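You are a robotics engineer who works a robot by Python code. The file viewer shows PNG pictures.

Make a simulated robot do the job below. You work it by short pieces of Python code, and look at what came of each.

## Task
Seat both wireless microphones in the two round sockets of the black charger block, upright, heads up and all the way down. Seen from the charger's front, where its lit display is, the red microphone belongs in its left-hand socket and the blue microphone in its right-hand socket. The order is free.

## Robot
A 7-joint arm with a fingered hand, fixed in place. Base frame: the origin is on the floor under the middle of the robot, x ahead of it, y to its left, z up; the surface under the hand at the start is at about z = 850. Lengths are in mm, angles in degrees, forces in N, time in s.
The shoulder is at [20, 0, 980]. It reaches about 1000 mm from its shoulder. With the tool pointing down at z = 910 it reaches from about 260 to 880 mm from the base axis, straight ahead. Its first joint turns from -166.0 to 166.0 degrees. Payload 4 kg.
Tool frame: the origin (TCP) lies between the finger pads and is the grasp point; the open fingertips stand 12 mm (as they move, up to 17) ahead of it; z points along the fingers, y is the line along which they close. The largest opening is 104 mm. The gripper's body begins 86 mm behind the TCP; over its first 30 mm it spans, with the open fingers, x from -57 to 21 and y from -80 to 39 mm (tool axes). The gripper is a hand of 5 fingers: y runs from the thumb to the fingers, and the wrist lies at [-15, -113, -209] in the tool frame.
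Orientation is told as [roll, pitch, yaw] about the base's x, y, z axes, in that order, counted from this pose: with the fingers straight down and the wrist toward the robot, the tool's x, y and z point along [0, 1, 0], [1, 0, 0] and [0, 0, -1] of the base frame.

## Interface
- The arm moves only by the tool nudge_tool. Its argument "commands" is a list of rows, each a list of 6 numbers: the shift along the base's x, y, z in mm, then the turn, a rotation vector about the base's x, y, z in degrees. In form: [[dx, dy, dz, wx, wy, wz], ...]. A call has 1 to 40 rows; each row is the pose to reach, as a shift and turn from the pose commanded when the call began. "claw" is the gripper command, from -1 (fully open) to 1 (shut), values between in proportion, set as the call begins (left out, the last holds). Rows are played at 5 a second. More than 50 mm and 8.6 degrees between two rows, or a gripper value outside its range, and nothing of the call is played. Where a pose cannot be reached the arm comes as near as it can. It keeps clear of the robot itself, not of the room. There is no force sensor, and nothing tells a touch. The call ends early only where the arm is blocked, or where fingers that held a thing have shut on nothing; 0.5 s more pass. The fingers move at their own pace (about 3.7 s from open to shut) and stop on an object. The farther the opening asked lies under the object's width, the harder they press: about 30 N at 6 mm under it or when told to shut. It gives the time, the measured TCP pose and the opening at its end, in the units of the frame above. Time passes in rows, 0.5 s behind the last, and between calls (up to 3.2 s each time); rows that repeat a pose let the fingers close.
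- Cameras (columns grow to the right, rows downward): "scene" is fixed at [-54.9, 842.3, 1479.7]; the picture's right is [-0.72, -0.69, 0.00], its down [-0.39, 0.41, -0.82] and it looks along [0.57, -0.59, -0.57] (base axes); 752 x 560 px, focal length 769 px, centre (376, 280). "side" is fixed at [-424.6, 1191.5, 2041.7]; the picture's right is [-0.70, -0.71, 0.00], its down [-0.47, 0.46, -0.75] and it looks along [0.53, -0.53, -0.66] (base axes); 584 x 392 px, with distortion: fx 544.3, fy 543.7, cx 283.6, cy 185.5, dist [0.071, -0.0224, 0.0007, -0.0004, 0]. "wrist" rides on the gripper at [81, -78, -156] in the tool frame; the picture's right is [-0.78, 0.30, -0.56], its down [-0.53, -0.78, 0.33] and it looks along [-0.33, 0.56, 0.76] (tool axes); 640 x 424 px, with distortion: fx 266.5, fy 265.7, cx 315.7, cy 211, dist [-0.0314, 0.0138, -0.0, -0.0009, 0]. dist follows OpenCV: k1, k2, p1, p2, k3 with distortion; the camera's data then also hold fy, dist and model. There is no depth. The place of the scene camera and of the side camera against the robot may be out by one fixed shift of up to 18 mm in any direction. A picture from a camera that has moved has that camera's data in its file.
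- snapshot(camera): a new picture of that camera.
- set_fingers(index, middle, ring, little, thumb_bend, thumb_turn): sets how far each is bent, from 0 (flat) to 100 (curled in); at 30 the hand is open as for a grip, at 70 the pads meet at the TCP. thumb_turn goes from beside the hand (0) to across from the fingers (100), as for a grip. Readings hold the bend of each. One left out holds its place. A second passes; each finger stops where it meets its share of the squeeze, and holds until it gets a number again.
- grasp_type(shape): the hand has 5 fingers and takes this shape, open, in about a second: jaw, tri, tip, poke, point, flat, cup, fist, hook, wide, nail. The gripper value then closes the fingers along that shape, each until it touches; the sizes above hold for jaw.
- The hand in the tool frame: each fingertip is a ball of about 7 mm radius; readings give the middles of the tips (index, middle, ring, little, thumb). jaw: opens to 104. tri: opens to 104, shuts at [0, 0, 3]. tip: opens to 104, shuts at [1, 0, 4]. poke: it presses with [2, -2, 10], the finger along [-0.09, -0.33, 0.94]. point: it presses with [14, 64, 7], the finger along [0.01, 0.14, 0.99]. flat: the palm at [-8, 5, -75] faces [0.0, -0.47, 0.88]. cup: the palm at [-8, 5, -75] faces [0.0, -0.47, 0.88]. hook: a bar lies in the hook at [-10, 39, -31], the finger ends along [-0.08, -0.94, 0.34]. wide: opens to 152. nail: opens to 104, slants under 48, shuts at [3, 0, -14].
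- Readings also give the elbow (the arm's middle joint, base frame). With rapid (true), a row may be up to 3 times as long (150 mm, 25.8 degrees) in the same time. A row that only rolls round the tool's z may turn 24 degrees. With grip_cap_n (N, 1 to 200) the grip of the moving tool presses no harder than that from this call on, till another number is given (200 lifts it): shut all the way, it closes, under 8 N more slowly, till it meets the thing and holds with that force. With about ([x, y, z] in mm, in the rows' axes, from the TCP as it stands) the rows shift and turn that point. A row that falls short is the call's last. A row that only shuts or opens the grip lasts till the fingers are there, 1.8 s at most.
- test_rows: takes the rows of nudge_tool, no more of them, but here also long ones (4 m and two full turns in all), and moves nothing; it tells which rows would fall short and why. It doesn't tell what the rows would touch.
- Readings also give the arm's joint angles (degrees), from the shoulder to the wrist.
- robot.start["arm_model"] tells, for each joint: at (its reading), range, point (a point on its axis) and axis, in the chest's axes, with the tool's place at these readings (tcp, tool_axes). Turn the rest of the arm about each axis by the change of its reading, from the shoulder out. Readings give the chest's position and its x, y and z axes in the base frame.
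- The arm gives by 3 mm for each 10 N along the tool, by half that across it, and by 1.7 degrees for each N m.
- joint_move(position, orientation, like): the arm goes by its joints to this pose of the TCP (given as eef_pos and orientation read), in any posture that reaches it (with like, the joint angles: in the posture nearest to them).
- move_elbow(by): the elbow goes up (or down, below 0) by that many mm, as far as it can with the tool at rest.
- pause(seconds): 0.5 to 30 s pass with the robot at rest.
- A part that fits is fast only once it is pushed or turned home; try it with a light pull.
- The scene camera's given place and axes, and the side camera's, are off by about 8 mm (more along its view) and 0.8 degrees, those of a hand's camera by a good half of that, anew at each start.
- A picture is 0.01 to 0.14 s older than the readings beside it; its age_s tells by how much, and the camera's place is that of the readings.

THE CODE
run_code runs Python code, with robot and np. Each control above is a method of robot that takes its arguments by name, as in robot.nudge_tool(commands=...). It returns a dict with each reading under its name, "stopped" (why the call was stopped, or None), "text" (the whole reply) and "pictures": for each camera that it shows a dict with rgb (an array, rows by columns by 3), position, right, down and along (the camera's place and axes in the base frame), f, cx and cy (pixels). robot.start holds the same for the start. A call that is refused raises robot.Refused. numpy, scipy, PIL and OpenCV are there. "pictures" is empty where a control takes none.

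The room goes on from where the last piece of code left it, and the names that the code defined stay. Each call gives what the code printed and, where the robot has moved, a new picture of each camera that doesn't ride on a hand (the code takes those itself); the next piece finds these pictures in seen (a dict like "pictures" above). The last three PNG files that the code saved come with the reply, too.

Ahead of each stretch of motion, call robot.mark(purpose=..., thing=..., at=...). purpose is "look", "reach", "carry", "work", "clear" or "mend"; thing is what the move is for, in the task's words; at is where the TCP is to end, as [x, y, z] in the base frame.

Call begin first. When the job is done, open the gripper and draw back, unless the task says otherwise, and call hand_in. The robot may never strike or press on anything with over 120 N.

Request:
begin()

```text
The code runs in /workdir/runs/start0.
clock: 0.0
eef_pos: [275.5, 429.3, 1116.5]
orientation: [-0.1, 0.0, 0.0]
finger_gap: 103.7
shape: jaw
bend: [30.0, 30.0, 30.0, 30.0, 30.0, 97.0]
fingertips: [[5.9, 58.3, 3.6], [-11.1, 59.3, 4.8], [-27.9, 59.7, 0.5], [-43.3, 56.6, -19.8], [0.7, -58.9, 1.8]]
joint angles: [-117.9, 14.6, -57.6, 85.3, -21.5, 70.1, 67.5]
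elbow: [-25.6, 84.2, 1348.2]
chest position: [-1.3, 1.0, 979.7]
chest axes: [[1.0, 0.0, 0.0], [0.0, 1.0, 0.0], [0.0, 0.0, 1.0]]
at 0 s; pictures: scene, side
```

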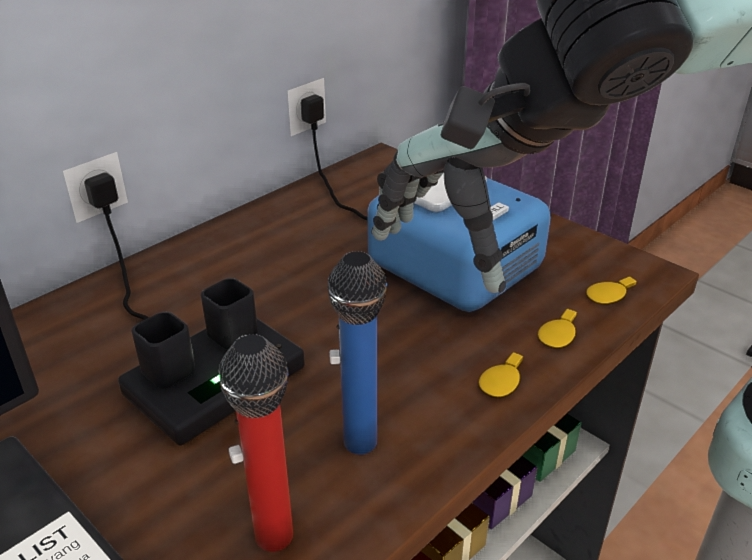

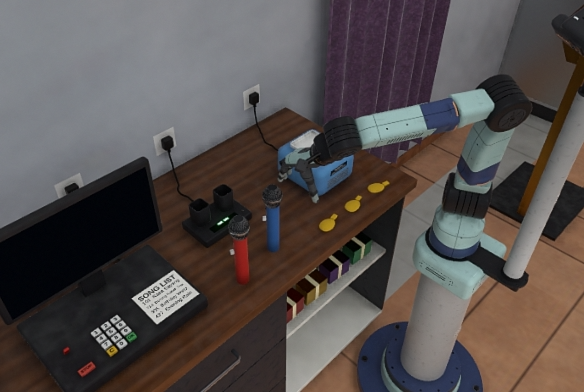

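```python
import numpy as np, cv2
from PIL import Image
s=robot.start
print(s.keys())
for k,v in s.items():
    if k not in('pictures','text'): print(k,v)
for k,p in s['pictures'].items():
    print(k,{a:b for a,b in p.items() if a!='rgb'})
w=robot.snapshot(camera='wrist')
print(w['text'])
pw=w['pictures']['wrist']
print({a:b for a,b in pw.items() if a!='rgb'})
Image.fromarray(pw['rgb']).resize((1280,848),Image.LANCZOS).save('w0.png')
sc=s['pictures']['scene']; sd=s['pictures']['side']
Image.fromarray(sc['rgb']).crop((100,230,420,560)).resize((1280,1320),Image.LANCZOS).save('sc0.png')
Image.fromarray(sd['rgb']).crop((170,170,310,300)).resize((1120,1040),Image.LANCZOS).save('sd0.png')
```

```text
dict_keys(['stopped', 'text', 'clock', 'eef_pos', 'orientation', 'finger_gap', 'shape', 'bend', 'fingertips', 'joint angles', 'elbow', 'chest position', 'chest axes', 'pictures', 'arm_model'])
stopped None
clock 0.0
eef_pos [275.5, 429.3, 1116.5]
orientation [-0.1, 0.0, 0.0]
finger_gap 103.7
shape jaw
bend [30.0, 30.0, 30.0, 30.0, 30.0, 97.0]
fingertips [[5.9, 58.3, 3.6], [-11.1, 59.3, 4.8], [-27.9, 59.7, 0.5], [-43.3, 56.6, -19.8], [0.7, -58.9, 1.8]]
joint angles [-117.9, 14.6, -57.6, 85.3, -21.5, 70.1, 67.5]
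elbow [-25.6, 84.2, 1348.2]
chest position [-1.3, 1.0, 979.7]
chest axes [[1.0, 0.0, 0.0], [0.0, 1.0, 0.0], [0.0, 0.0, 1.0]]
arm_model {'at': [-117.91, 14.63, -57.6, 85.33, -21.53, 70.05, 67.53], 'range': [[-164.0, 164.0], [-84.0, 118.0], [-147.0, 147.0], [2.0, 152.0], [-164.0, 164.0], [-115.0, 115.0], [-172.0, 172.0]], 'point': [[20.0, 0.0, -190.0], [20.0, 0.0, 0.0], [6.5, 25.4, 110.3], [-24.9, 84.8, 367.7], [34.9, 190.4, 360.9], [162.1, 414.9, 346.3], [204.3, 414.9, 290.5]], 'axis': [[0.0, 0.0, -1.0], [-0.8837, -0.468, 0.0], [-0.1182, 0.2231, 0.9676], [-0.8559, 0.4712, -0.2132], [0.4922, 0.8687, -0.0561], [-0.738, 0.3822, -0.5562], [0.6019, 0.0, -0.7986]], 'slides': [False, False, False, False, False, False, False], 'tcp': [275.6, 429.9, 137.1], 'tool_axes': [[-0.0001, 1.0, 0.0], [1.0, 0.0001, 0.0001], [0.0001, 0.0, -1.0]]}
scene {'position': array([ -54.9,  842.3, 1479.7]), 'right': array([-0.7217, -0.6922,  0.    ]), 'down': array([-0.3934,  0.4102, -0.8228]), 'along': array([ 0.5695, -0.5938, -0.5683]), 'f': 769.3, 'cx': 376.0, 'cy': 280.0, 'age_s': 0.082}
wrist {'position': array([ 198.3,  511. , 1272.9]), 'right': array([ 0.297 , -0.7753,  0.5573]), 'down': array([-0.7771, -0.5355, -0.3306]), 'along': array([ 0.5548, -0.335 , -0.7616]), 'f': 266.5, 'cx': 315.7, 'cy': 211.0, 'fy': 265.7, 'dist': array([-0.0314,  0.0138, -0.    , -0.0009,  0.    ]), 'model': 'radial', 'age_s': 0.093}
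side {'position': array([-424.6, 1191.5, 2041.7]), 'right': array([-0.7044, -0.7098,  0.    ]), 'down': array([-0.4677,  0.4641, -0.7522]), 'along': array([ 0.5339, -0.5299, -0.6589]), 'f': 544.3, 'cx': 283.6, 'cy': 185.5, 'fy': 543.7, 'dist': array([ 0.071 , -0.0224,  0.0007, -0.0004,  0.    ]), 'model': 'radial', 'age_s': 0.104}
taken
{'position': array([ 198.3,  511. , 1272.9]), 'right': array([ 0.297 , -0.7753,  0.5573]), 'down': array([-0.7771, -0.5355, -0.3306]), 'along': array([ 0.5548, -0.335 , -0.7616]), 'f': 266.5, 'cx': 315.7, 'cy': 211.0, 'fy': 265.7, 'dist': array([-0.0314,  0.0138, -0.    , -0.0009,  0.    ]), 'model': 'radial', 'age_s': 0.093}
at 0 s; pictures: w0.png, sc0.png, sd0.png
```

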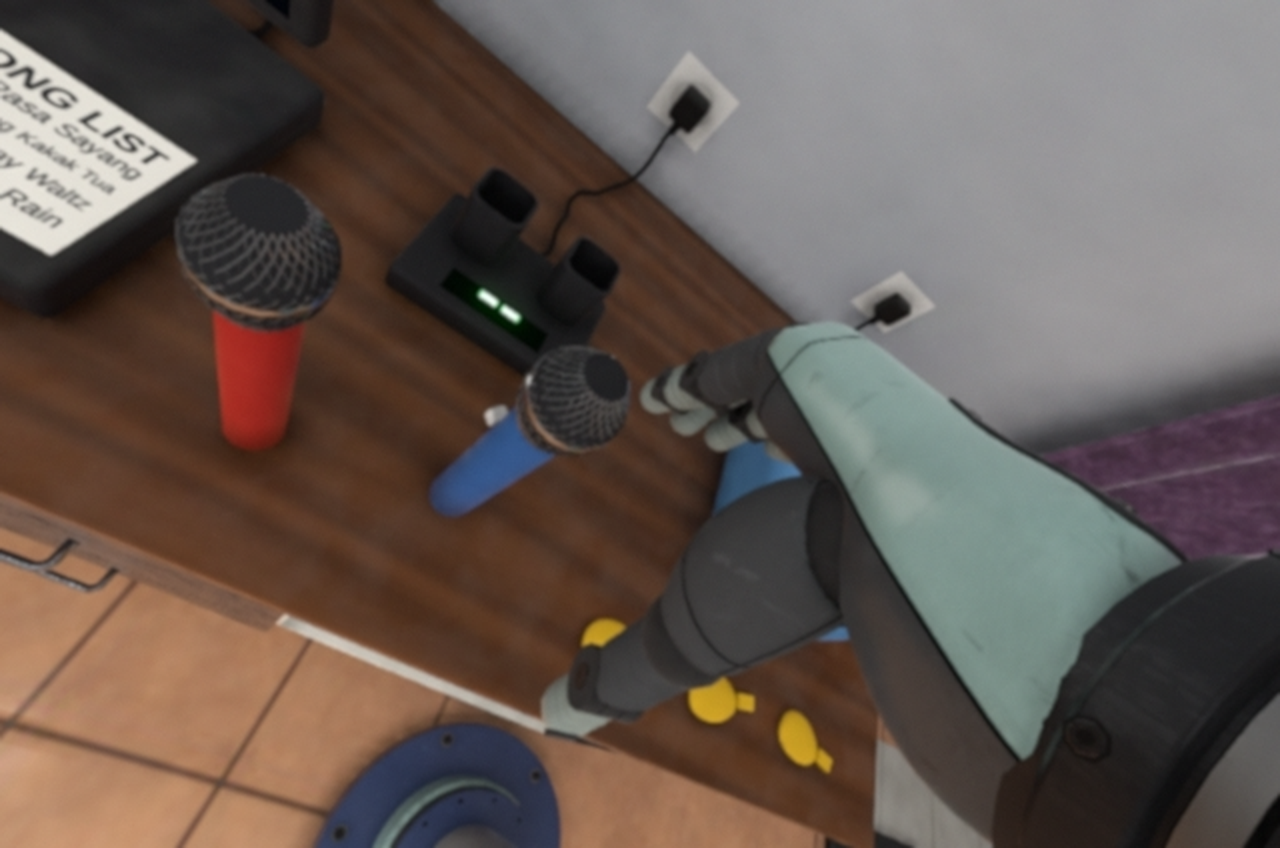

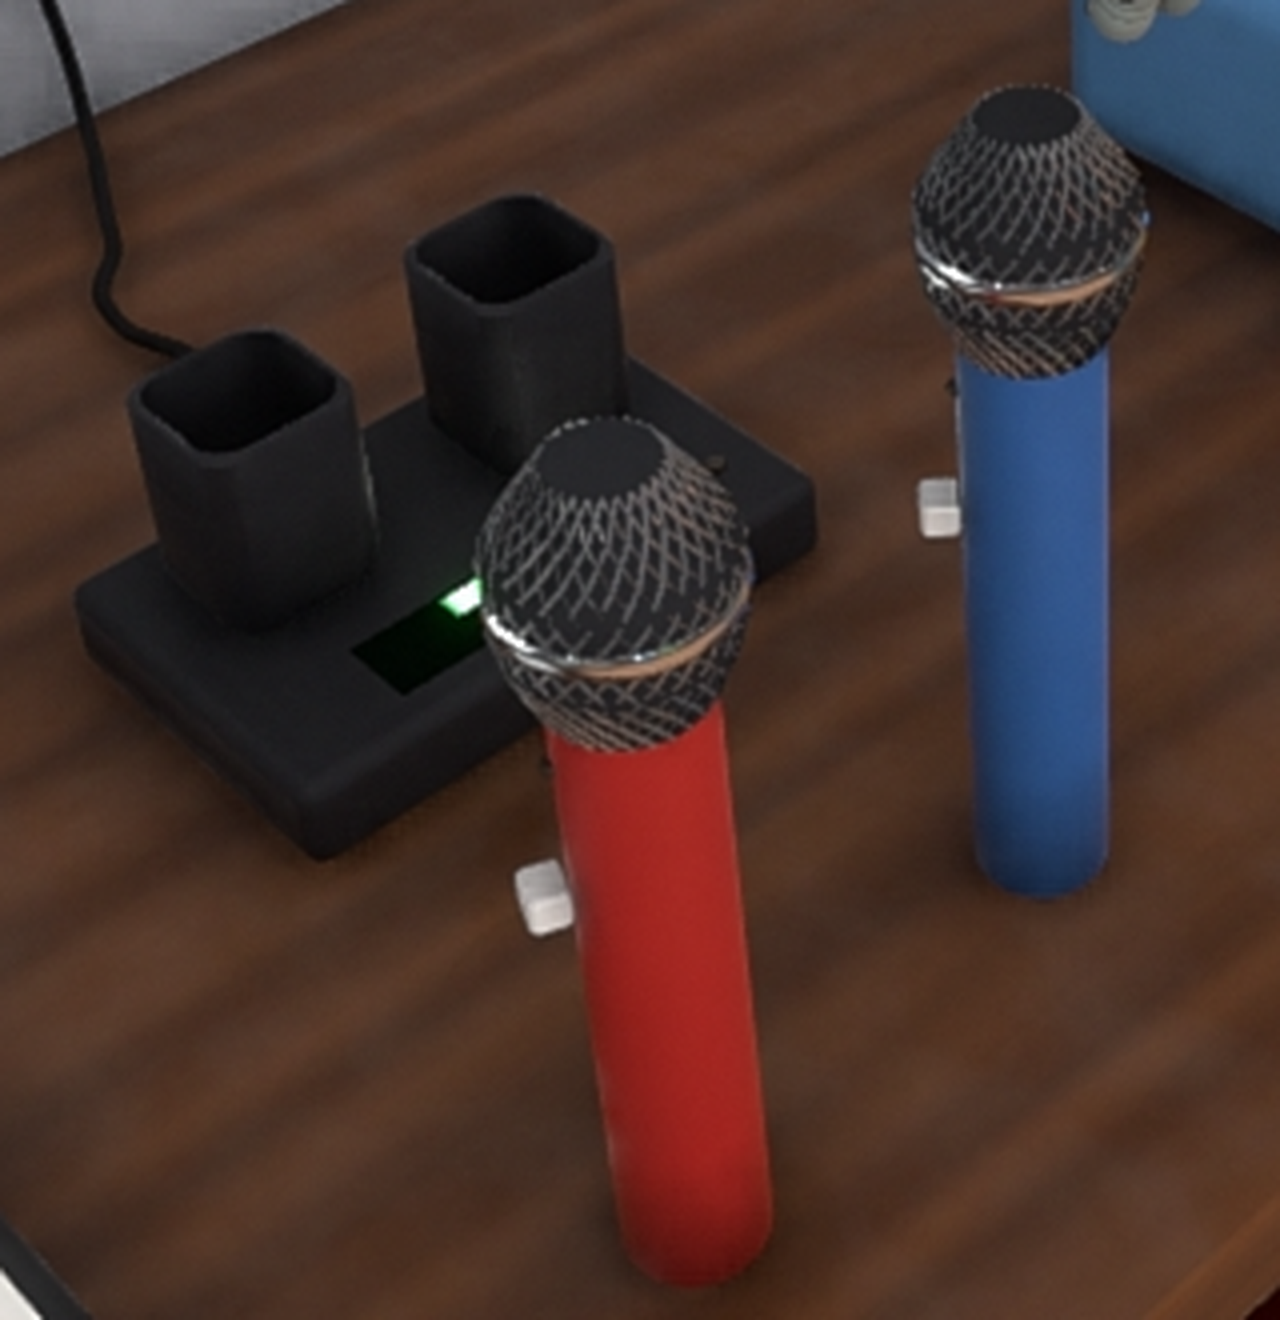

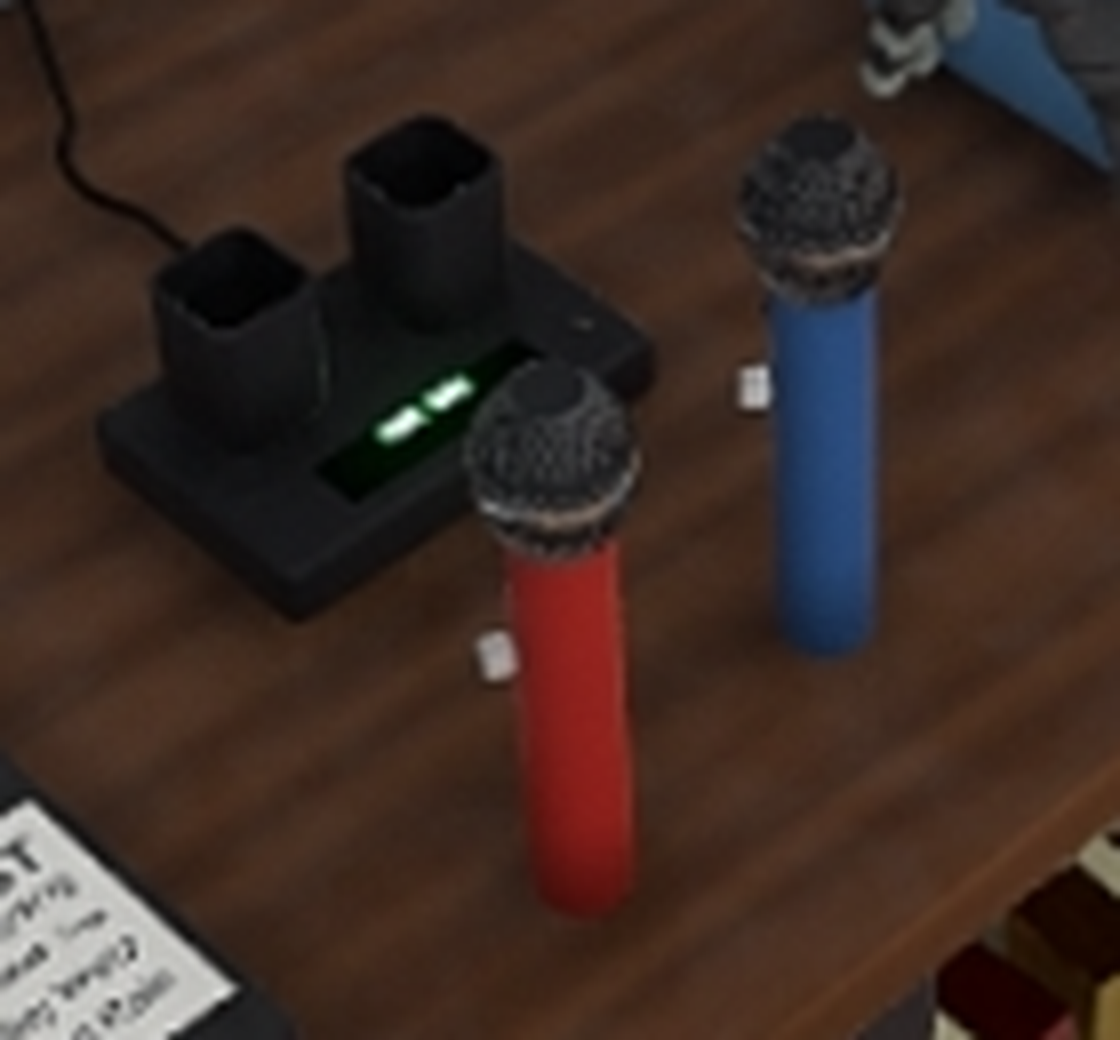

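```python
def ray(p,u,v):
    fy=p.get('fy',p['f'])
    if 'dist' in p:
        K=np.array([[p['f'],0,p['cx']],[0,fy,p['cy']],[0,0,1]])
        x,y=cv2.undistortPoints(np.array([[[u,v]]],float),K,np.array(p['dist'],float))[0,0]
    else: x=(u-p['cx'])/p['f']; y=(v-p['cy'])/fy
    d=np.array(p['along'])+x*np.array(p['right'])+y*np.array(p['down'])
    return np.array(p['position'],float),d/np.linalg.norm(d)
def proj(p,P):
    P=np.atleast_2d(np.array(P,float))-p['position']
    c=np.stack([P@p['right'],P@p['down'],P@p['along']],1)
    fy=p.get('fy',p['f'])
    K=np.array([[p['f'],0,p['cx']],[0,fy,p['cy']],[0,0,1]])
    return cv2.projectPoints(c,np.zeros(3),np.zeros(3),K,np.array(p.get('dist',np.zeros(5)),float))[0][:,0]
def atz(p,u,v,z):
    o,d=ray(p,u,v); return o+d*(z-o[2])/d[2]
def tri(obs):
    A=np.zeros((3,3));b=np.zeros(3);R=[]
    for p,u,v in obs:
        o,d=ray(p,u,v);M=np.eye(3)-np.outer(d,d);A+=M;b+=M@o;R.append((o,M))
    X=np.linalg.solve(A,b)
    return X.round(1),[round(float(np.linalg.norm(M@(X-o))),1) for o,M in R]
def zoom(p,box,k,name,gain=1.0,gamma=1.0,pts=None):
    im=Image.fromarray(p['rgb']).crop(box).resize(((box[2]-box[0])*k,(box[3]-box[1])*k),Image.BICUBIC)
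    a=np.clip(255*((np.array(im)/255.)**gamma)*gain,0,255).astype(np.uint8).copy()
    for u in range((box[0]//10+1)*10,box[2],10):
        X=int((u-box[0]+.5)*k); cv2.line(a,(X,0),(X,8),(255,255,0),1); cv2.putText(a,str(u),(X-12,20),0,.4,(255,255,0),1)
    for v in range((box[1]//10+1)*10,box[3],10):
        Y=int((v-box[1]+.5)*k); cv2.line(a,(0,Y),(8,Y),(255,255,0),1); cv2.putText(a,str(v),(10,Y+4),0,.4,(255,255,0),1)
    if pts is not None:
        for u,v in pts: cv2.circle(a,(int((u-box[0]+.5)*k),int((v-box[1]+.5)*k)),1,(0,255,0),-1)
    Image.fromarray(a).save(name)
S=lambda x,y:(sc,100+x/4-.5,230+y/4-.5)
D=lambda x,y:(sd,170+x/8-.5,170+y/8-.5)
W=lambda x,y:(pw,x/2-.5,y/2-.5)
pts={'redtop':[S(602,458),D(546,388),W(266,206)],
'bluetop':[S(1025,115),D(822,137),W(606,376)],
'redhead':[S(614,585),D(552,462),W(259,252)],
'bluehead':[S(1030,230),D(820,208),W(575,399)],
'sockL':[S(240,392),D(235,277),W(505,196)],
'sockR':[S(510,250),D(423,162),W(595,265)],
'bluesw':[S(940,508),D(755,387),W(496,415)],
}
for k,v in pts.items(): print(k,tri(v),tri([v[0],v[2]]))
zoom(pw,(185,70,325,200),8,'w1.png',gamma=.6)
zoom(sc,(110,265,315,455),6,'sc1.png',gamma=.6)
```

```text
redtop (array([ 326. ,  588.9, 1099.7]), [11.0, 11.9, 11.2]) (array([ 315.6,  583.9, 1109.1]), [7.8, 7.8])
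bluetop (array([ 336.1,  462.3, 1116.8]), [7.7, 11.0, 10.8]) (array([ 323.6,  464.1, 1127. ]), [6.9, 6.9])
redhead (array([ 324.7,  590.5, 1070.4]), [10.3, 11.5, 9.9]) (array([ 315. ,  585.6, 1080.6]), [6.5, 6.5])
bluehead (array([ 336.8,  462.2, 1087.1]), [7.5, 11.9, 9.5]) (array([ 325.2,  463. , 1098.1]), [5.3, 5.3])
sockL (array([558.5, 545. , 960.4]), [14.3, 11.7, 14.3]) (array([531.2, 544.7, 980.8]), [10.9, 10.9])
sockR (array([558.5, 455.6, 961.1]), [14.3, 12.5, 13.7]) (array([526.1, 461.8, 986.2]), [10.4, 10.4])
bluesw (array([ 353.9,  477. , 1005.3]), [8.8, 12.8, 9.7]) (array([ 341.9,  476.8, 1019.6]), [5.3, 5.3])
at 0 s; pictures: w1.png, sc1.png
```

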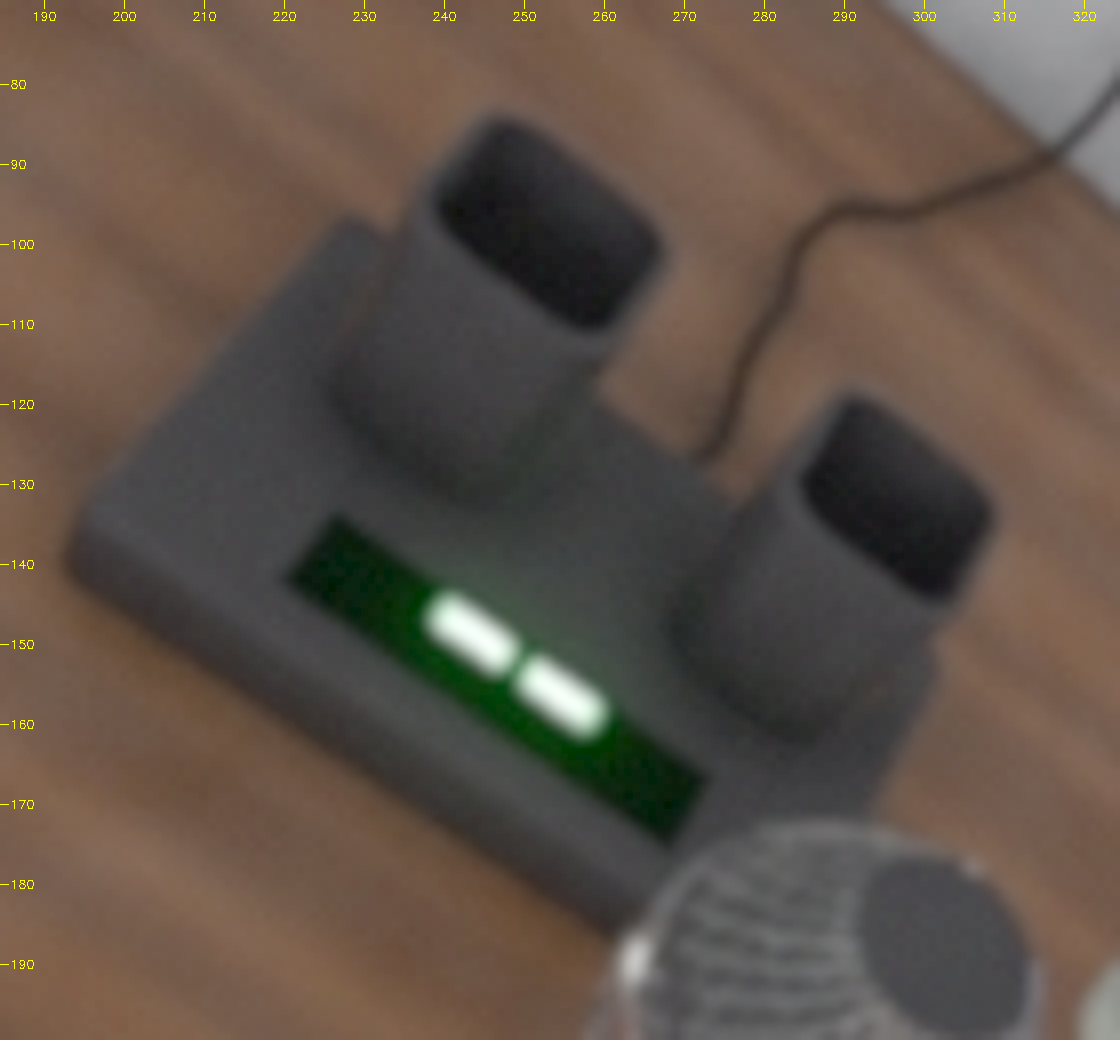

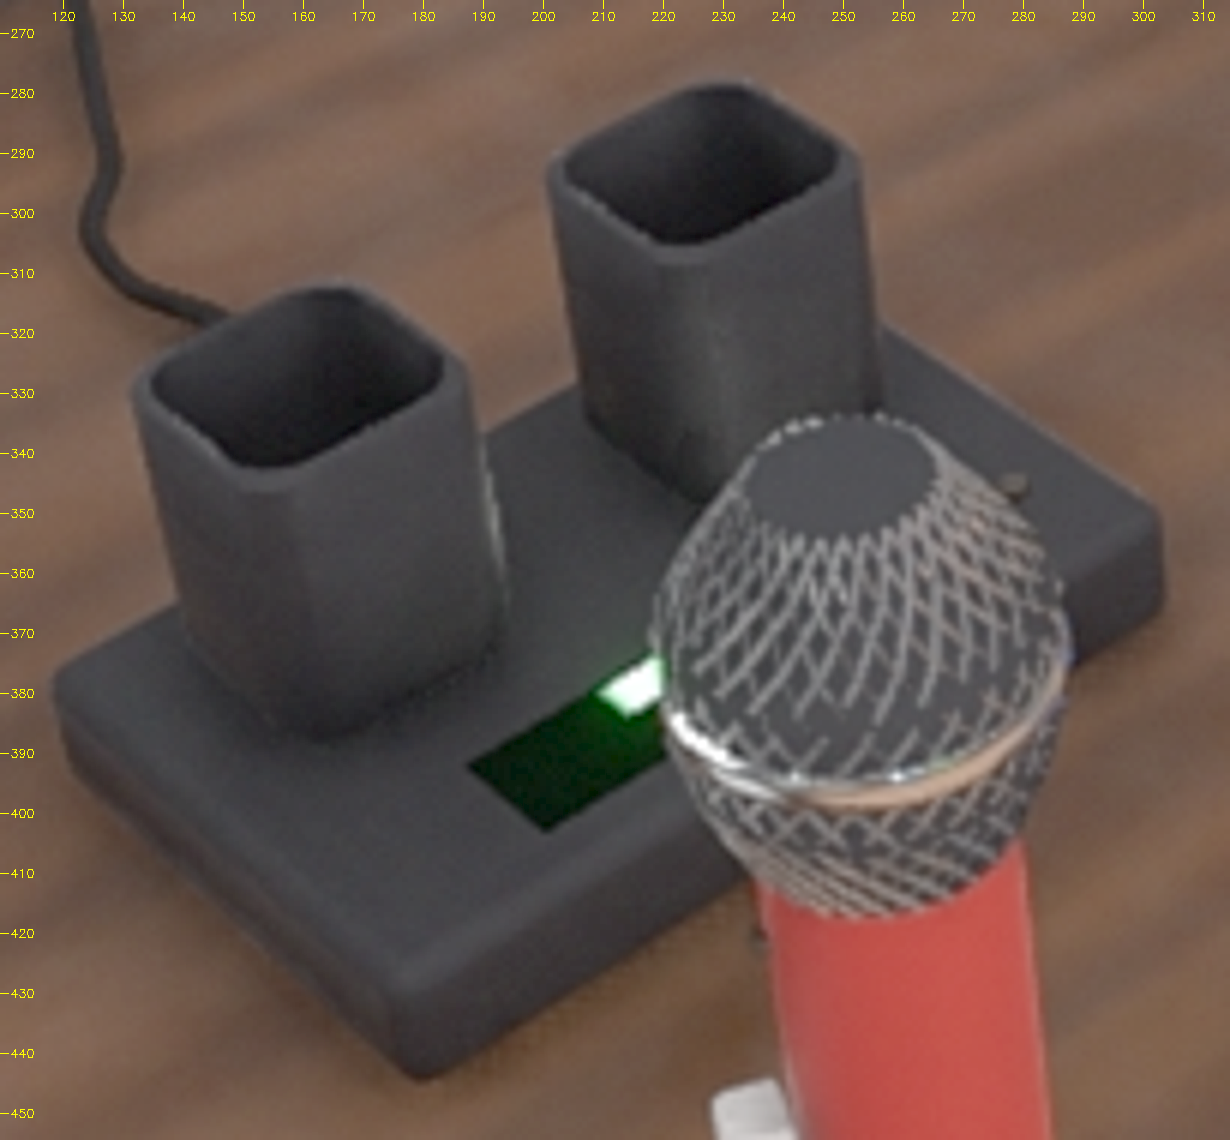

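```python
zoom(sc,(360,160,660,410),4,'a.png',gamma=.8)
zoom(sd,(265,120,425,245),8,'b.png',gamma=.8)
zoom(pw,(255,160,445,400),5,'c.png',gamma=.8)
```

```text
at 0 s; pictures: a.png, b.png, c.png
```

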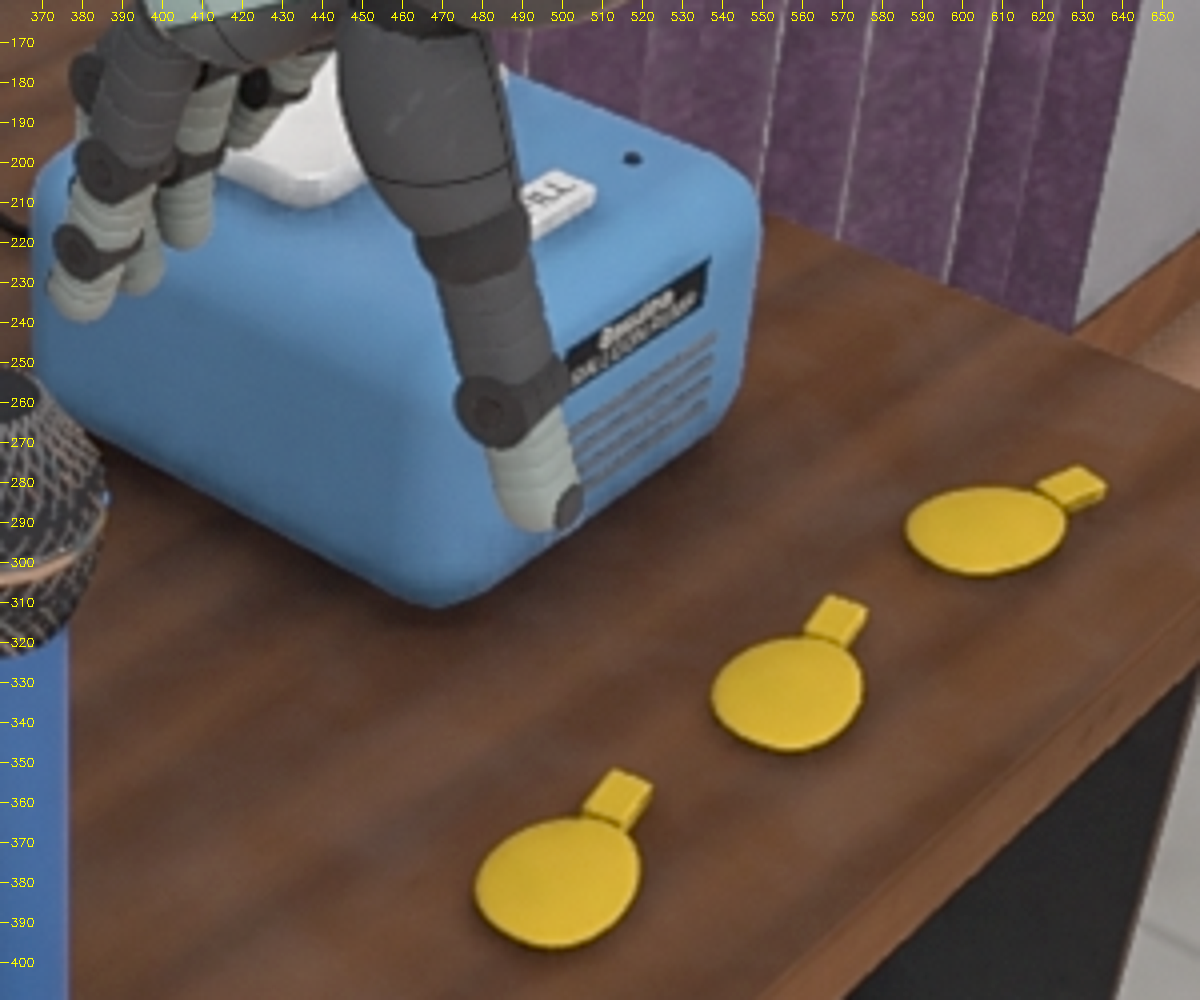

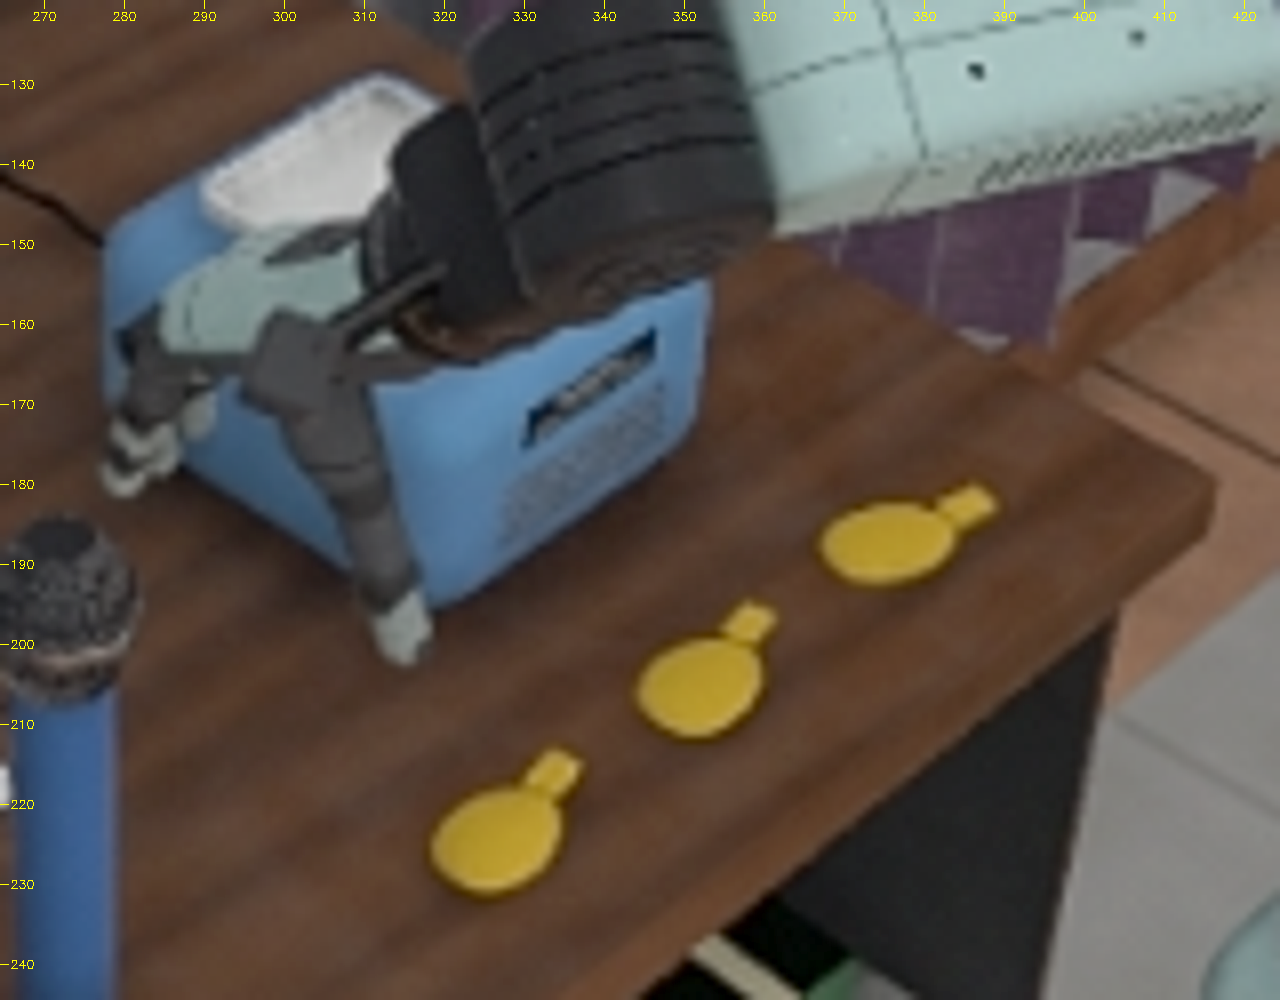

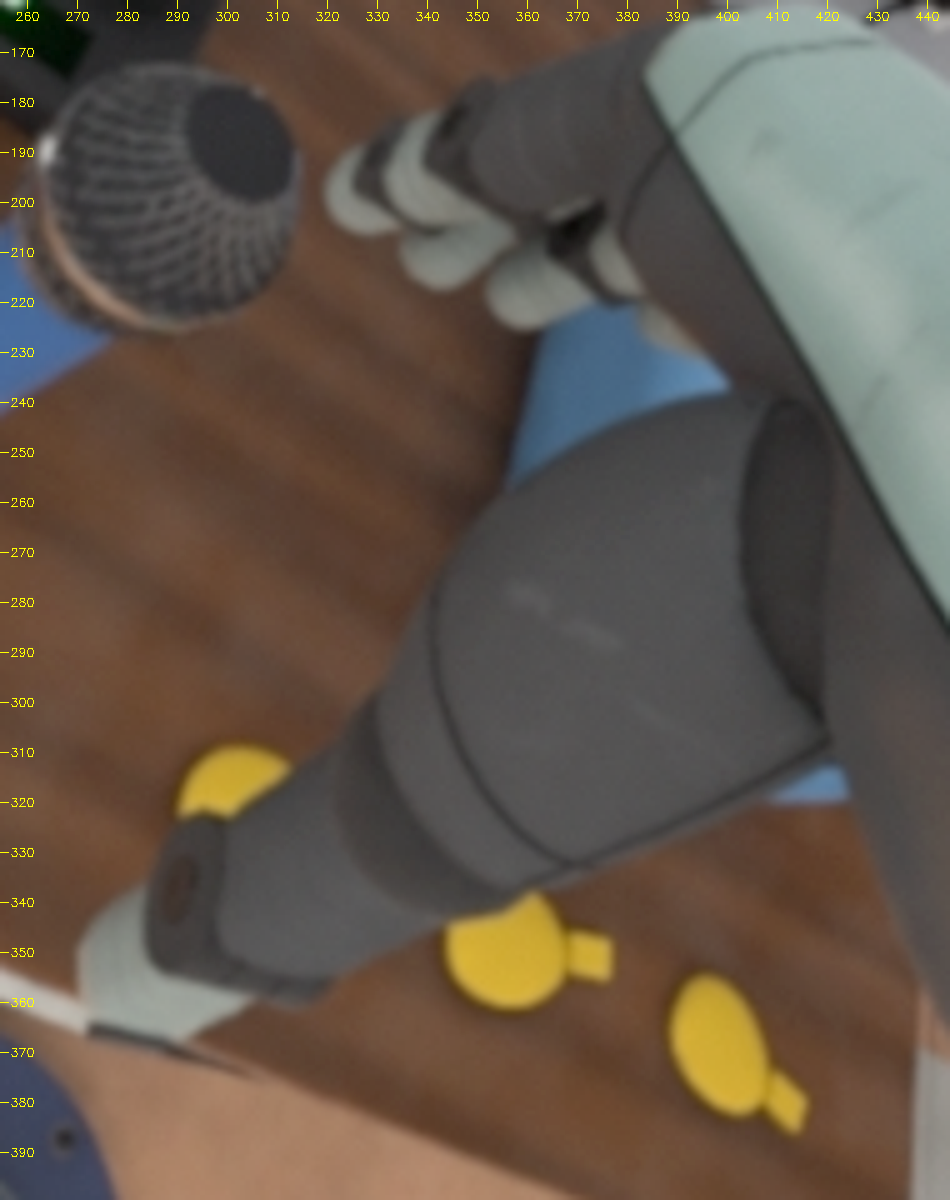

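```python
zoom(sc,(50,65,350,235),4,'a2.png',gamma=.8)
zoom(sd,(110,75,280,335),5,'b2.png',gamma=.8)
zoom(pw,(310,15,480,180),6,'c2.png',gamma=.8)
```

```text
at 0 s; pictures: a2.png, b2.png, c2.png
```

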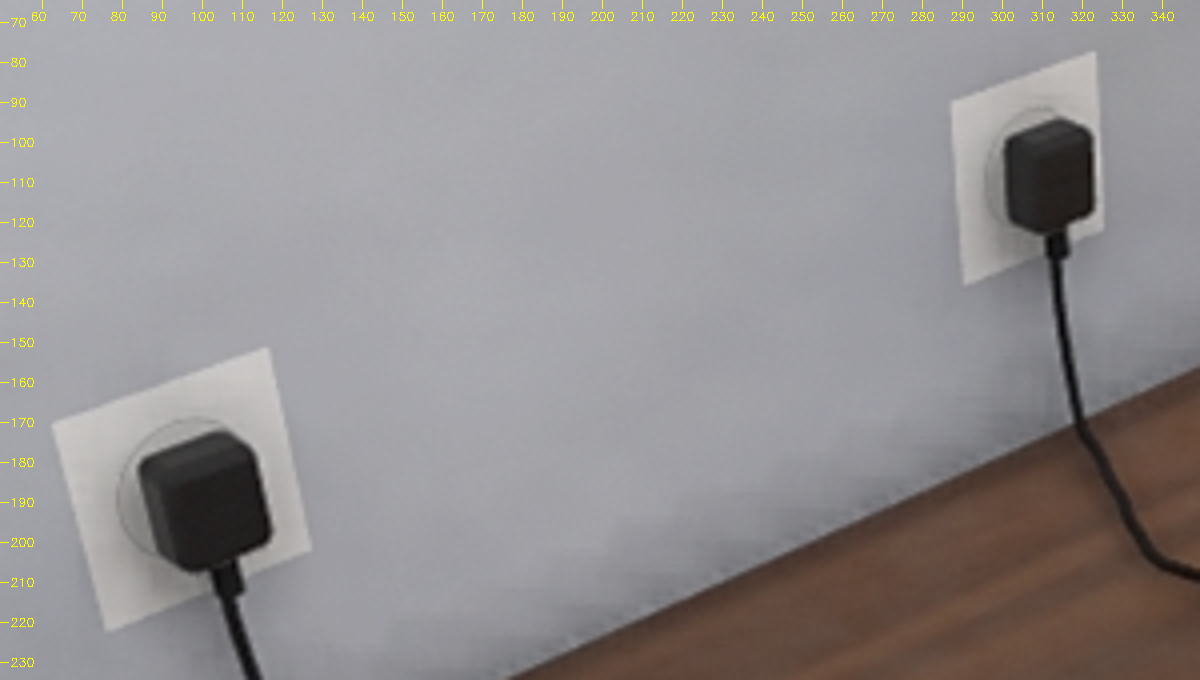

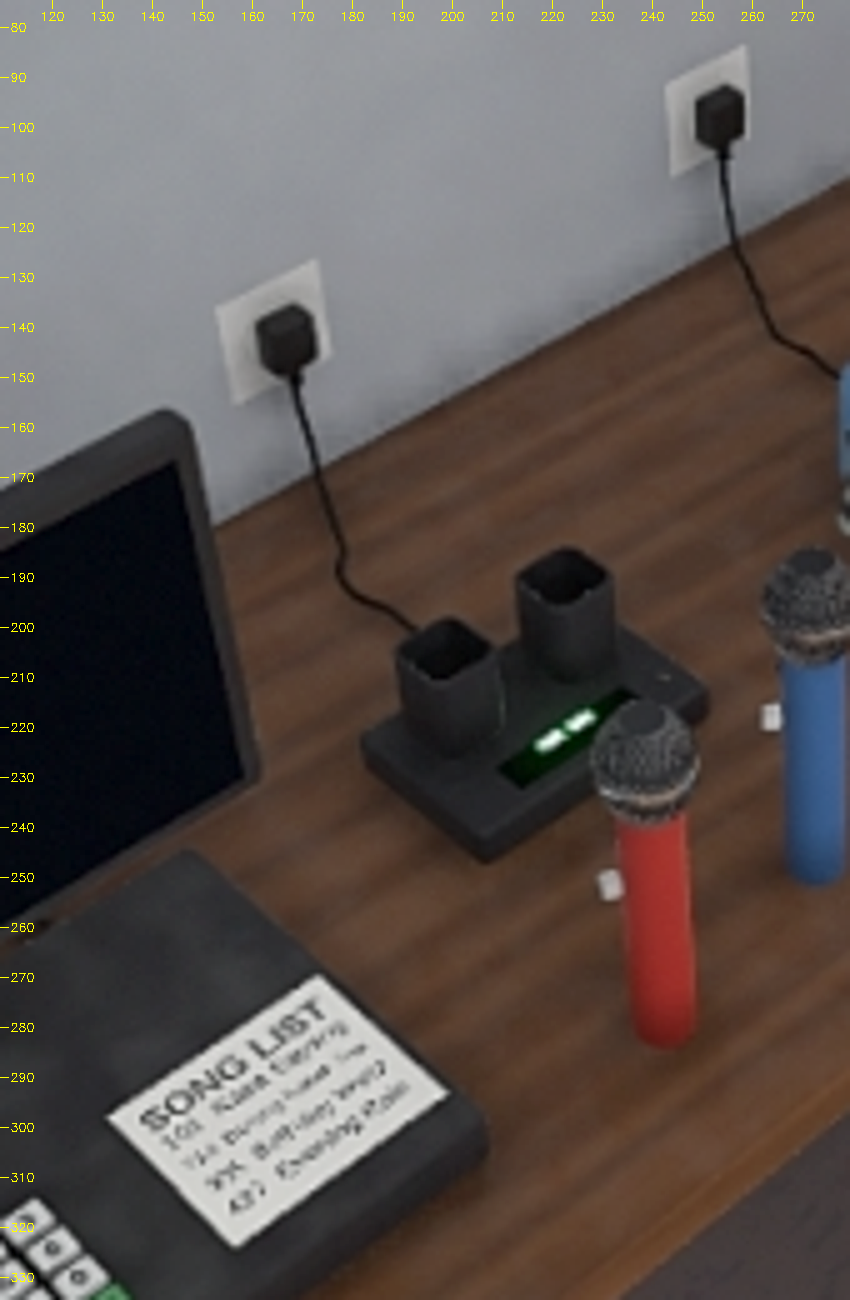

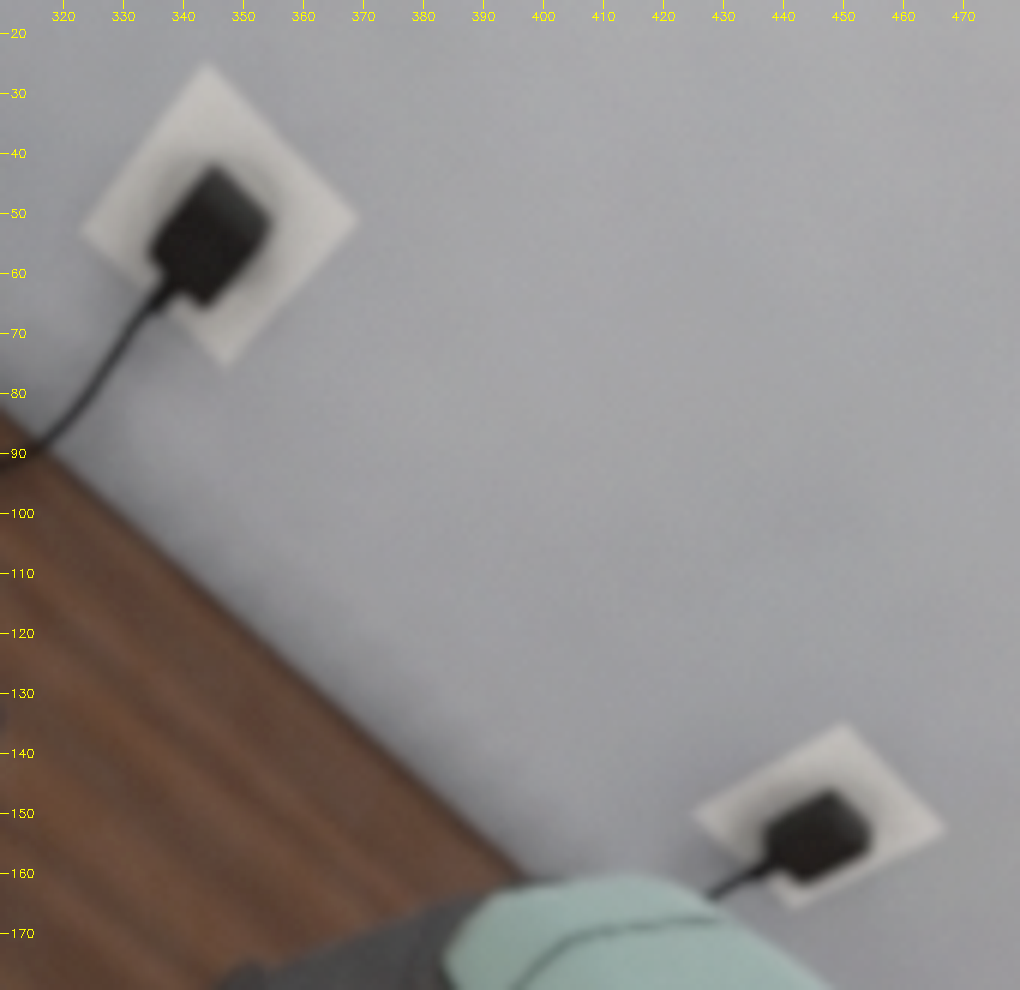

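```python
from scipy.spatial.transform import Rotation as Ro
from scipy.optimize import least_squares
R0=np.array([[0,1,0],[1,0,0],[0,0,-1.]]).T
def toolR(r): return Ro.from_euler('xyz',r['orientation'],degrees=True).as_matrix()@R0
def toolP(r): return np.array(r['eef_pos'],float)
def Z(cam,box,k): return lambda x,y:(cam,box[0]+x/k,box[1]+y/k)
S=Z('sc',(100,230),4);D=Z('sd',(170,170),8);W=Z('w0',(0,0),2)
A=Z('sc',(360,160),4);B=Z('sd',(265,120),8);C=Z('w0',(255,160),5)
A2=Z('sc',(50,65),4);B2=Z('sd',(110,75),5);C2=Z('w0',(310,15),6)
W1=Z('w0',(185,70),8);S1=Z('sc',(110,265),6)
cams={'sc':sc,'sd':sd,'w0':pw}
obs={'redtop':[S1(842,478),D(546,388),C(240,143) and W(266,206)],
'bluetop':[S(1025,115),D(822,137),C(240,143)],
'sockL':[S1(297,377),D(235,279),W1(549,224)],
'sockR':[S1(702,165),D(423,163),W1(897,497)],
'bluesw':[S(940,508),D(755,387),W(496,415)],
'p1tl':[A2(51,424),B2(216,308),C2(206,61)],
'p1tr':[A2(268,347),B2(317,260),C2(360,219)],
'p1br':[A2(312,550),B2(331,355),C2(225,369)],
'p1bl':[A2(106,632),B2(234,405),C2(78,230)],
'p2tl':[A2(950,102),B2(665,85),C2(844,722)],
'p2tr':[A2(1096,51),B2(746,45),C2(948,828)],
'p2br':[A2(1105,230),B2(750,136),C2(793,910)],
'p2bl':[A2(964,285),B2(671,177),C2(691,815)],
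'b3':[A(986,530),B(888,542),C(719,1045)],
'b3n':[A(1072,486),B(968,505),C(787,1102)],
'b2':[A(788,692),B(700,687),C(506,948)],
'b2n':[A(836,619),B(750,621),C(590,955)],
'b1':[A(558,881),B(497,840)],
'b1n':[A(618,797),B(554,772)],
'dispBL':[S1(468,766),D(316,470),W1(336,512)],
'dispFL':[S1(546,833),D(352,502),W1(284,577)],
'dispBR':[D(520,343),W1(712,775)],
'led1':[D(400,425),W1(472,634)],
'led2':[D(451,392),W1(561,696)],
'songTR':[('sc',69.5,512.5),B2(319,974),W(197,160)],
'songBR':[B2(451,1095),W(51,256)],
'corner':[('sc',698,273),B(1215,484)],
}
Rt,Pt=toolR(s),toolP(s)
ft=np.array(s['fingertips'])@Rt.T+Pt
known=[(ft[0],[A(82,291),B(123,478),C(362,198)]),(ft[1],[A(135,266),C(437,254)]),(ft[2],[A(186,222),B(196,420),C(523,294)]),(ft[4],[A(541,493),B(402,640),C(130,982)])]
for X,o in known:
    for c,u,v in o: print(c,(proj(cams[c],X)[0]-[u,v]).round(1))
def adj(p,d,shift=np.zeros(3)):
    R=np.stack([p['right'],p['down'],p['along']],1)
    U,_,V=np.linalg.svd(R);R=U@V
    q=dict(p);q['position']=np.array(p['position'])+R@d[:3]+shift
    R=R@Ro.from_rotvec(np.radians(d[3:6])).as_matrix()
    q['right'],q['down'],q['along']=R.T
    return q
def BA(extra=None,verbose=True):
    names=list(obs)
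    X0=np.array([tri([(cams[c],u,v) for c,u,v in obs[n]])[0] for n in names])
    for i,n in enumerate(names):
        if all(c in('sc','sd') for c,_,_ in obs[n]): X0[i]=atz(cams[obs[n][0][0]],*obs[n][0][1:],850)
    wn=[c for c in cams if c[0]=='w']
    n0=21+6*len(wn)
    def cc(x):
        o={'sc':adj(cams['sc'],x[:6],x[18:21]),'sd':adj(cams['sd'],x[6:12],x[18:21])}
        for i,c in enumerate(wn): o[c]=adj(cams[c],x[12:18]+x[21+6*i:27+6*i])
        return o
    def f(x):
        cs=cc(x);X=dict(zip(names,x[n0:].reshape(-1,3)))
        r=[x[:6]/[5,5,8,.5,.5,.5],x[6:12]/[5,5,8,.5,.5,.5],x[12:18]/[3,3,4,.3,.3,.3],x[18:21]/8,x[21:n0]/np.tile([.5,.5,.5,.08,.08,.08],len(wn))]
        for n in names:
            for c,u,v in obs[n]: r.append((proj(cs[c],X[n])[0]-[u,v])/(.4 if n not in('corner','bluesw') else 1))
        for P,o in known:
            for c,u,v in o: r.append((proj(cs[c],P)[0]-[u,v])/(1.5 if c!='sd' else .8))
        e=[]
        for a,b in(('b1','b2'),('b2','b3'),('b1n','b2n'),('b2n','b3n'),('redtop','bluetop'),('sockL','sockR'),('p1tl','p1tr'),('p1bl','p1br'),('p2tl','p2tr'),('p2bl','p2br'),('dispBL','dispBR')): e.append((X[a][2]-X[b][2])/.3)
        for a,b in(('p1tl','p1bl'),('p1tr','p1br'),('p2tl','p2bl'),('p2tr','p2br')): e+=list((X[a][:2]-X[b][:2])/.3)
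        e.append((X['corner'][2]-850)/5); e.append((X['b3n'][2]-X['corner'][2]-4)/2)
        r.append(e)
        if extra: r.append(extra(X,cs))
        return np.concatenate(r)
    o=least_squares(f,np.r_[np.zeros(n0),X0.ravel()],loss='soft_l1',f_scale=2,x_scale='jac')
    cov=np.linalg.inv(o.jac.T@o.jac);sg=np.sqrt(np.diag(cov))
    cs=cc(o.x);X=dict(zip(names,o.x[n0:].reshape(-1,3)))
    if verbose:
        print('cost',o.cost);print(o.x[:18].reshape(3,6).round(2),o.x[18:21].round(1))
        for i,n in enumerate(names): print(n,X[n].round(1),sg[n0+3*i:n0+3*i+3].round(1),[(c,)+tuple(float(a) for a in (proj(cs[c],X[n])[0]-[u,v]).round(1)) for c,u,v in obs[n]])
    return o.x,cs,X
xb,cs,X=BA()
for P,o in known:
    for c,u,v in o: print(c,(proj(cs[c],P)[0]-[u,v]).round(1))
```

```text
sc [-3.  26.5]
sd [4.2 3. ]
w0 [ 0.1 -2.7]
sc [-3.9 25.9]
w0 [-0.4 -3.4]
sc [-4.1 25.4]
sd [3.8 3.2]
w0 [-0.1 -3. ]
sc [-5.9 27.7]
sd [4.  3.1]
w0 [ 1.2 -9.3]
cost 25.447470097774577
[[-0.89  5.61 -0.78 -0.72 -0.25 -0.01]
 [ 1.08 -2.11  2.86 -0.08  0.34  0.08]
 [-0.23 -1.5   4.93  0.25  0.14  0.15]] [-1.7  1.3 -8.8]
redtop [ 326.6  588.5 1084.1] [1.3 1.  1.5] [('sc', 0.1, 0.2), ('sd', 0.6, -0.0), ('w0', 0.1, -0.3)]
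bluetop [ 352.   448.4 1084.1] [1.4 1.1 1.5] [('sc', 0.2, 0.2), ('sd', -0.4, -0.0), ('w0', 0.1, -0.2)]
sockL [561.8 543.7 943.3] [2.9 1.4 2.6] [('sc', 0.1, -0.0), ('sd', -0.3, -0.0), ('w0', -0.1, 0.0)]
sockR [561.6 453.7 943.3] [2.9 1.6 2.6] [('sc', -0.0, -0.1), ('sd', -0.0, -0.0), ('w0', -0.1, 0.1)]
bluesw [366.1 466.9 971.6] [2.4 1.8 3.3] [('sc', -0.3, -0.1), ('sd', 0.1, -0.1), ('w0', -0.1, 0.4)]
p1tl [ 854.1  487.  1006.9] [5.2 2.3 3.1] [('sc', -0.0, 0.1), ('sd', -0.2, 0.1), ('w0', 0.1, -0.0)]
p1tr [ 853.5  408.7 1006.9] [5.2 2.5 3.1] [('sc', -0.0, 0.1), ('sd', 0.0, -0.3), ('w0', 0.0, 0.0)]
p1br [853.5 408.6 928.3] [5.2 2.5 3.6] [('sc', -0.0, 0.1), ('sd', 0.3, 0.1), ('w0', 0.1, -0.4)]
p1bl [854.1 487.  928.3] [5.2 2.3 3.6] [('sc', 0.0, 0.2), ('sd', 0.0, 0.2), ('w0', 0.5, -0.2)]
p2tl [ 853.1  106.3 1007.2] [6.6 5.1 4. ] [('sc', 0.1, 0.1), ('sd', 0.1, -0.1), ('w0', 0.2, 0.1)]
p2tr [ 852.5   28.3 1007.2] [6.6 5.7 4. ] [('sc', 0.0, -0.1), ('sd', 0.1, -0.1), ('w0', -0.0, 0.5)]
p2br [852.5  28.2 928.7] [6.6 5.7 4.6] [('sc', -0.2, -0.1), ('sd', -0.0, 0.2), ('w0', -0.1, -0.1)]
p2bl [853.1 106.2 928.7] [6.6 5.1 4.6] [('sc', -0.1, 0.2), ('sd', -0.0, 0.2), ('w0', 0.2, -0.5)]
b3 [300.1  30.9 852.5] [2.2 4.4 3.5] [('sc', -0.1, -0.2), ('sd', -0.1, 0.2), ('w0', -0.0, 0.3)]
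b3n [292.1 -13.  851.9] [2.2 4.4 3.2] [('sc', 0.1, -0.1), ('sd', 0.0, -0.1), ('w0', -0.2, -0.0)]
b2 [299.5 150.4 852.6] [2.  3.4 3.5] [('sc', 0.4, 0.1), ('sd', 0.1, -0.1), ('w0', -0.2, -0.7)]
b2n [309.9 107.2 851.9] [2.  3.5 3.2] [('sc', 0.0, -0.1), ('sd', -0.0, 0.2), ('w0', -0.0, 0.0)]
b1 [299.9 270.9 852.6] [2.  2.8 3.5] [('sc', -0.0, 0.0), ('sd', 0.0, -0.0)]
b1n [309.4 227.8 851.9] [1.9 2.8 3.3] [('sc', 0.1, -0.0), ('sd', -0.2, 0.0)]
dispBL [519.2 547.6 878.1] [2.7 1.4 3.1] [('sc', 0.1, -0.0), ('sd', -0.2, -0.1), ('w0', -0.1, 0.0)]
dispFL [496.4 547.4 877. ] [2.6 1.4 3.1] [('sc', -0.4, -0.3), ('sd', 0.3, 0.1), ('w0', -0.1, 0.6)]
dispBR [519.2 448.9 878.1] [2.7 1.6 3.1] [('sd', -0.4, -0.7), ('w0', -0.2, 0.3)]
led1 [514.7 510.1 876.9] [3.2 1.5 3.9] [('sd', 0.1, 0.2), ('w0', 0.1, -0.1)]
led2 [512.5 487.  879.7] [3.3 1.5 4. ] [('sd', 0.1, 0.1), ('w0', 0.0, -0.1)]
songTR [457.1 718.6 887.7] [2.4 1.8 2.9] [('sc', -0.3, -0.4), ('sd', 0.2, 0.5), ('w0', -0.2, 0.5)]
songBR [346.6 718.4 887.7] [1.9 1.9 3. ] [('sd', -0.5, -0.3), ('w0', -0.1, 0.2)]
corner [ 233.1 -103.3  848.4] [2.9 5.7 3.4] [('sc', 0.0, 0.4), ('sd', -0.0, -1.0)]
sc [1.  0.6]
sd [ 0.4 -0.1]
w0 [-0.1  0. ]
sc [0.2 0.2]
w0 [-0.3 -0.5]
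sc [-0.  -0.2]
sd [0.1 0.1]
w0 [ 0.5 -0.1]
sc [-1.3  0.3]
sd [ 0.4 -0. ]
w0 [ 0.1 -0.5]
at 0 s; pictures: none, as the robot has not moved
```

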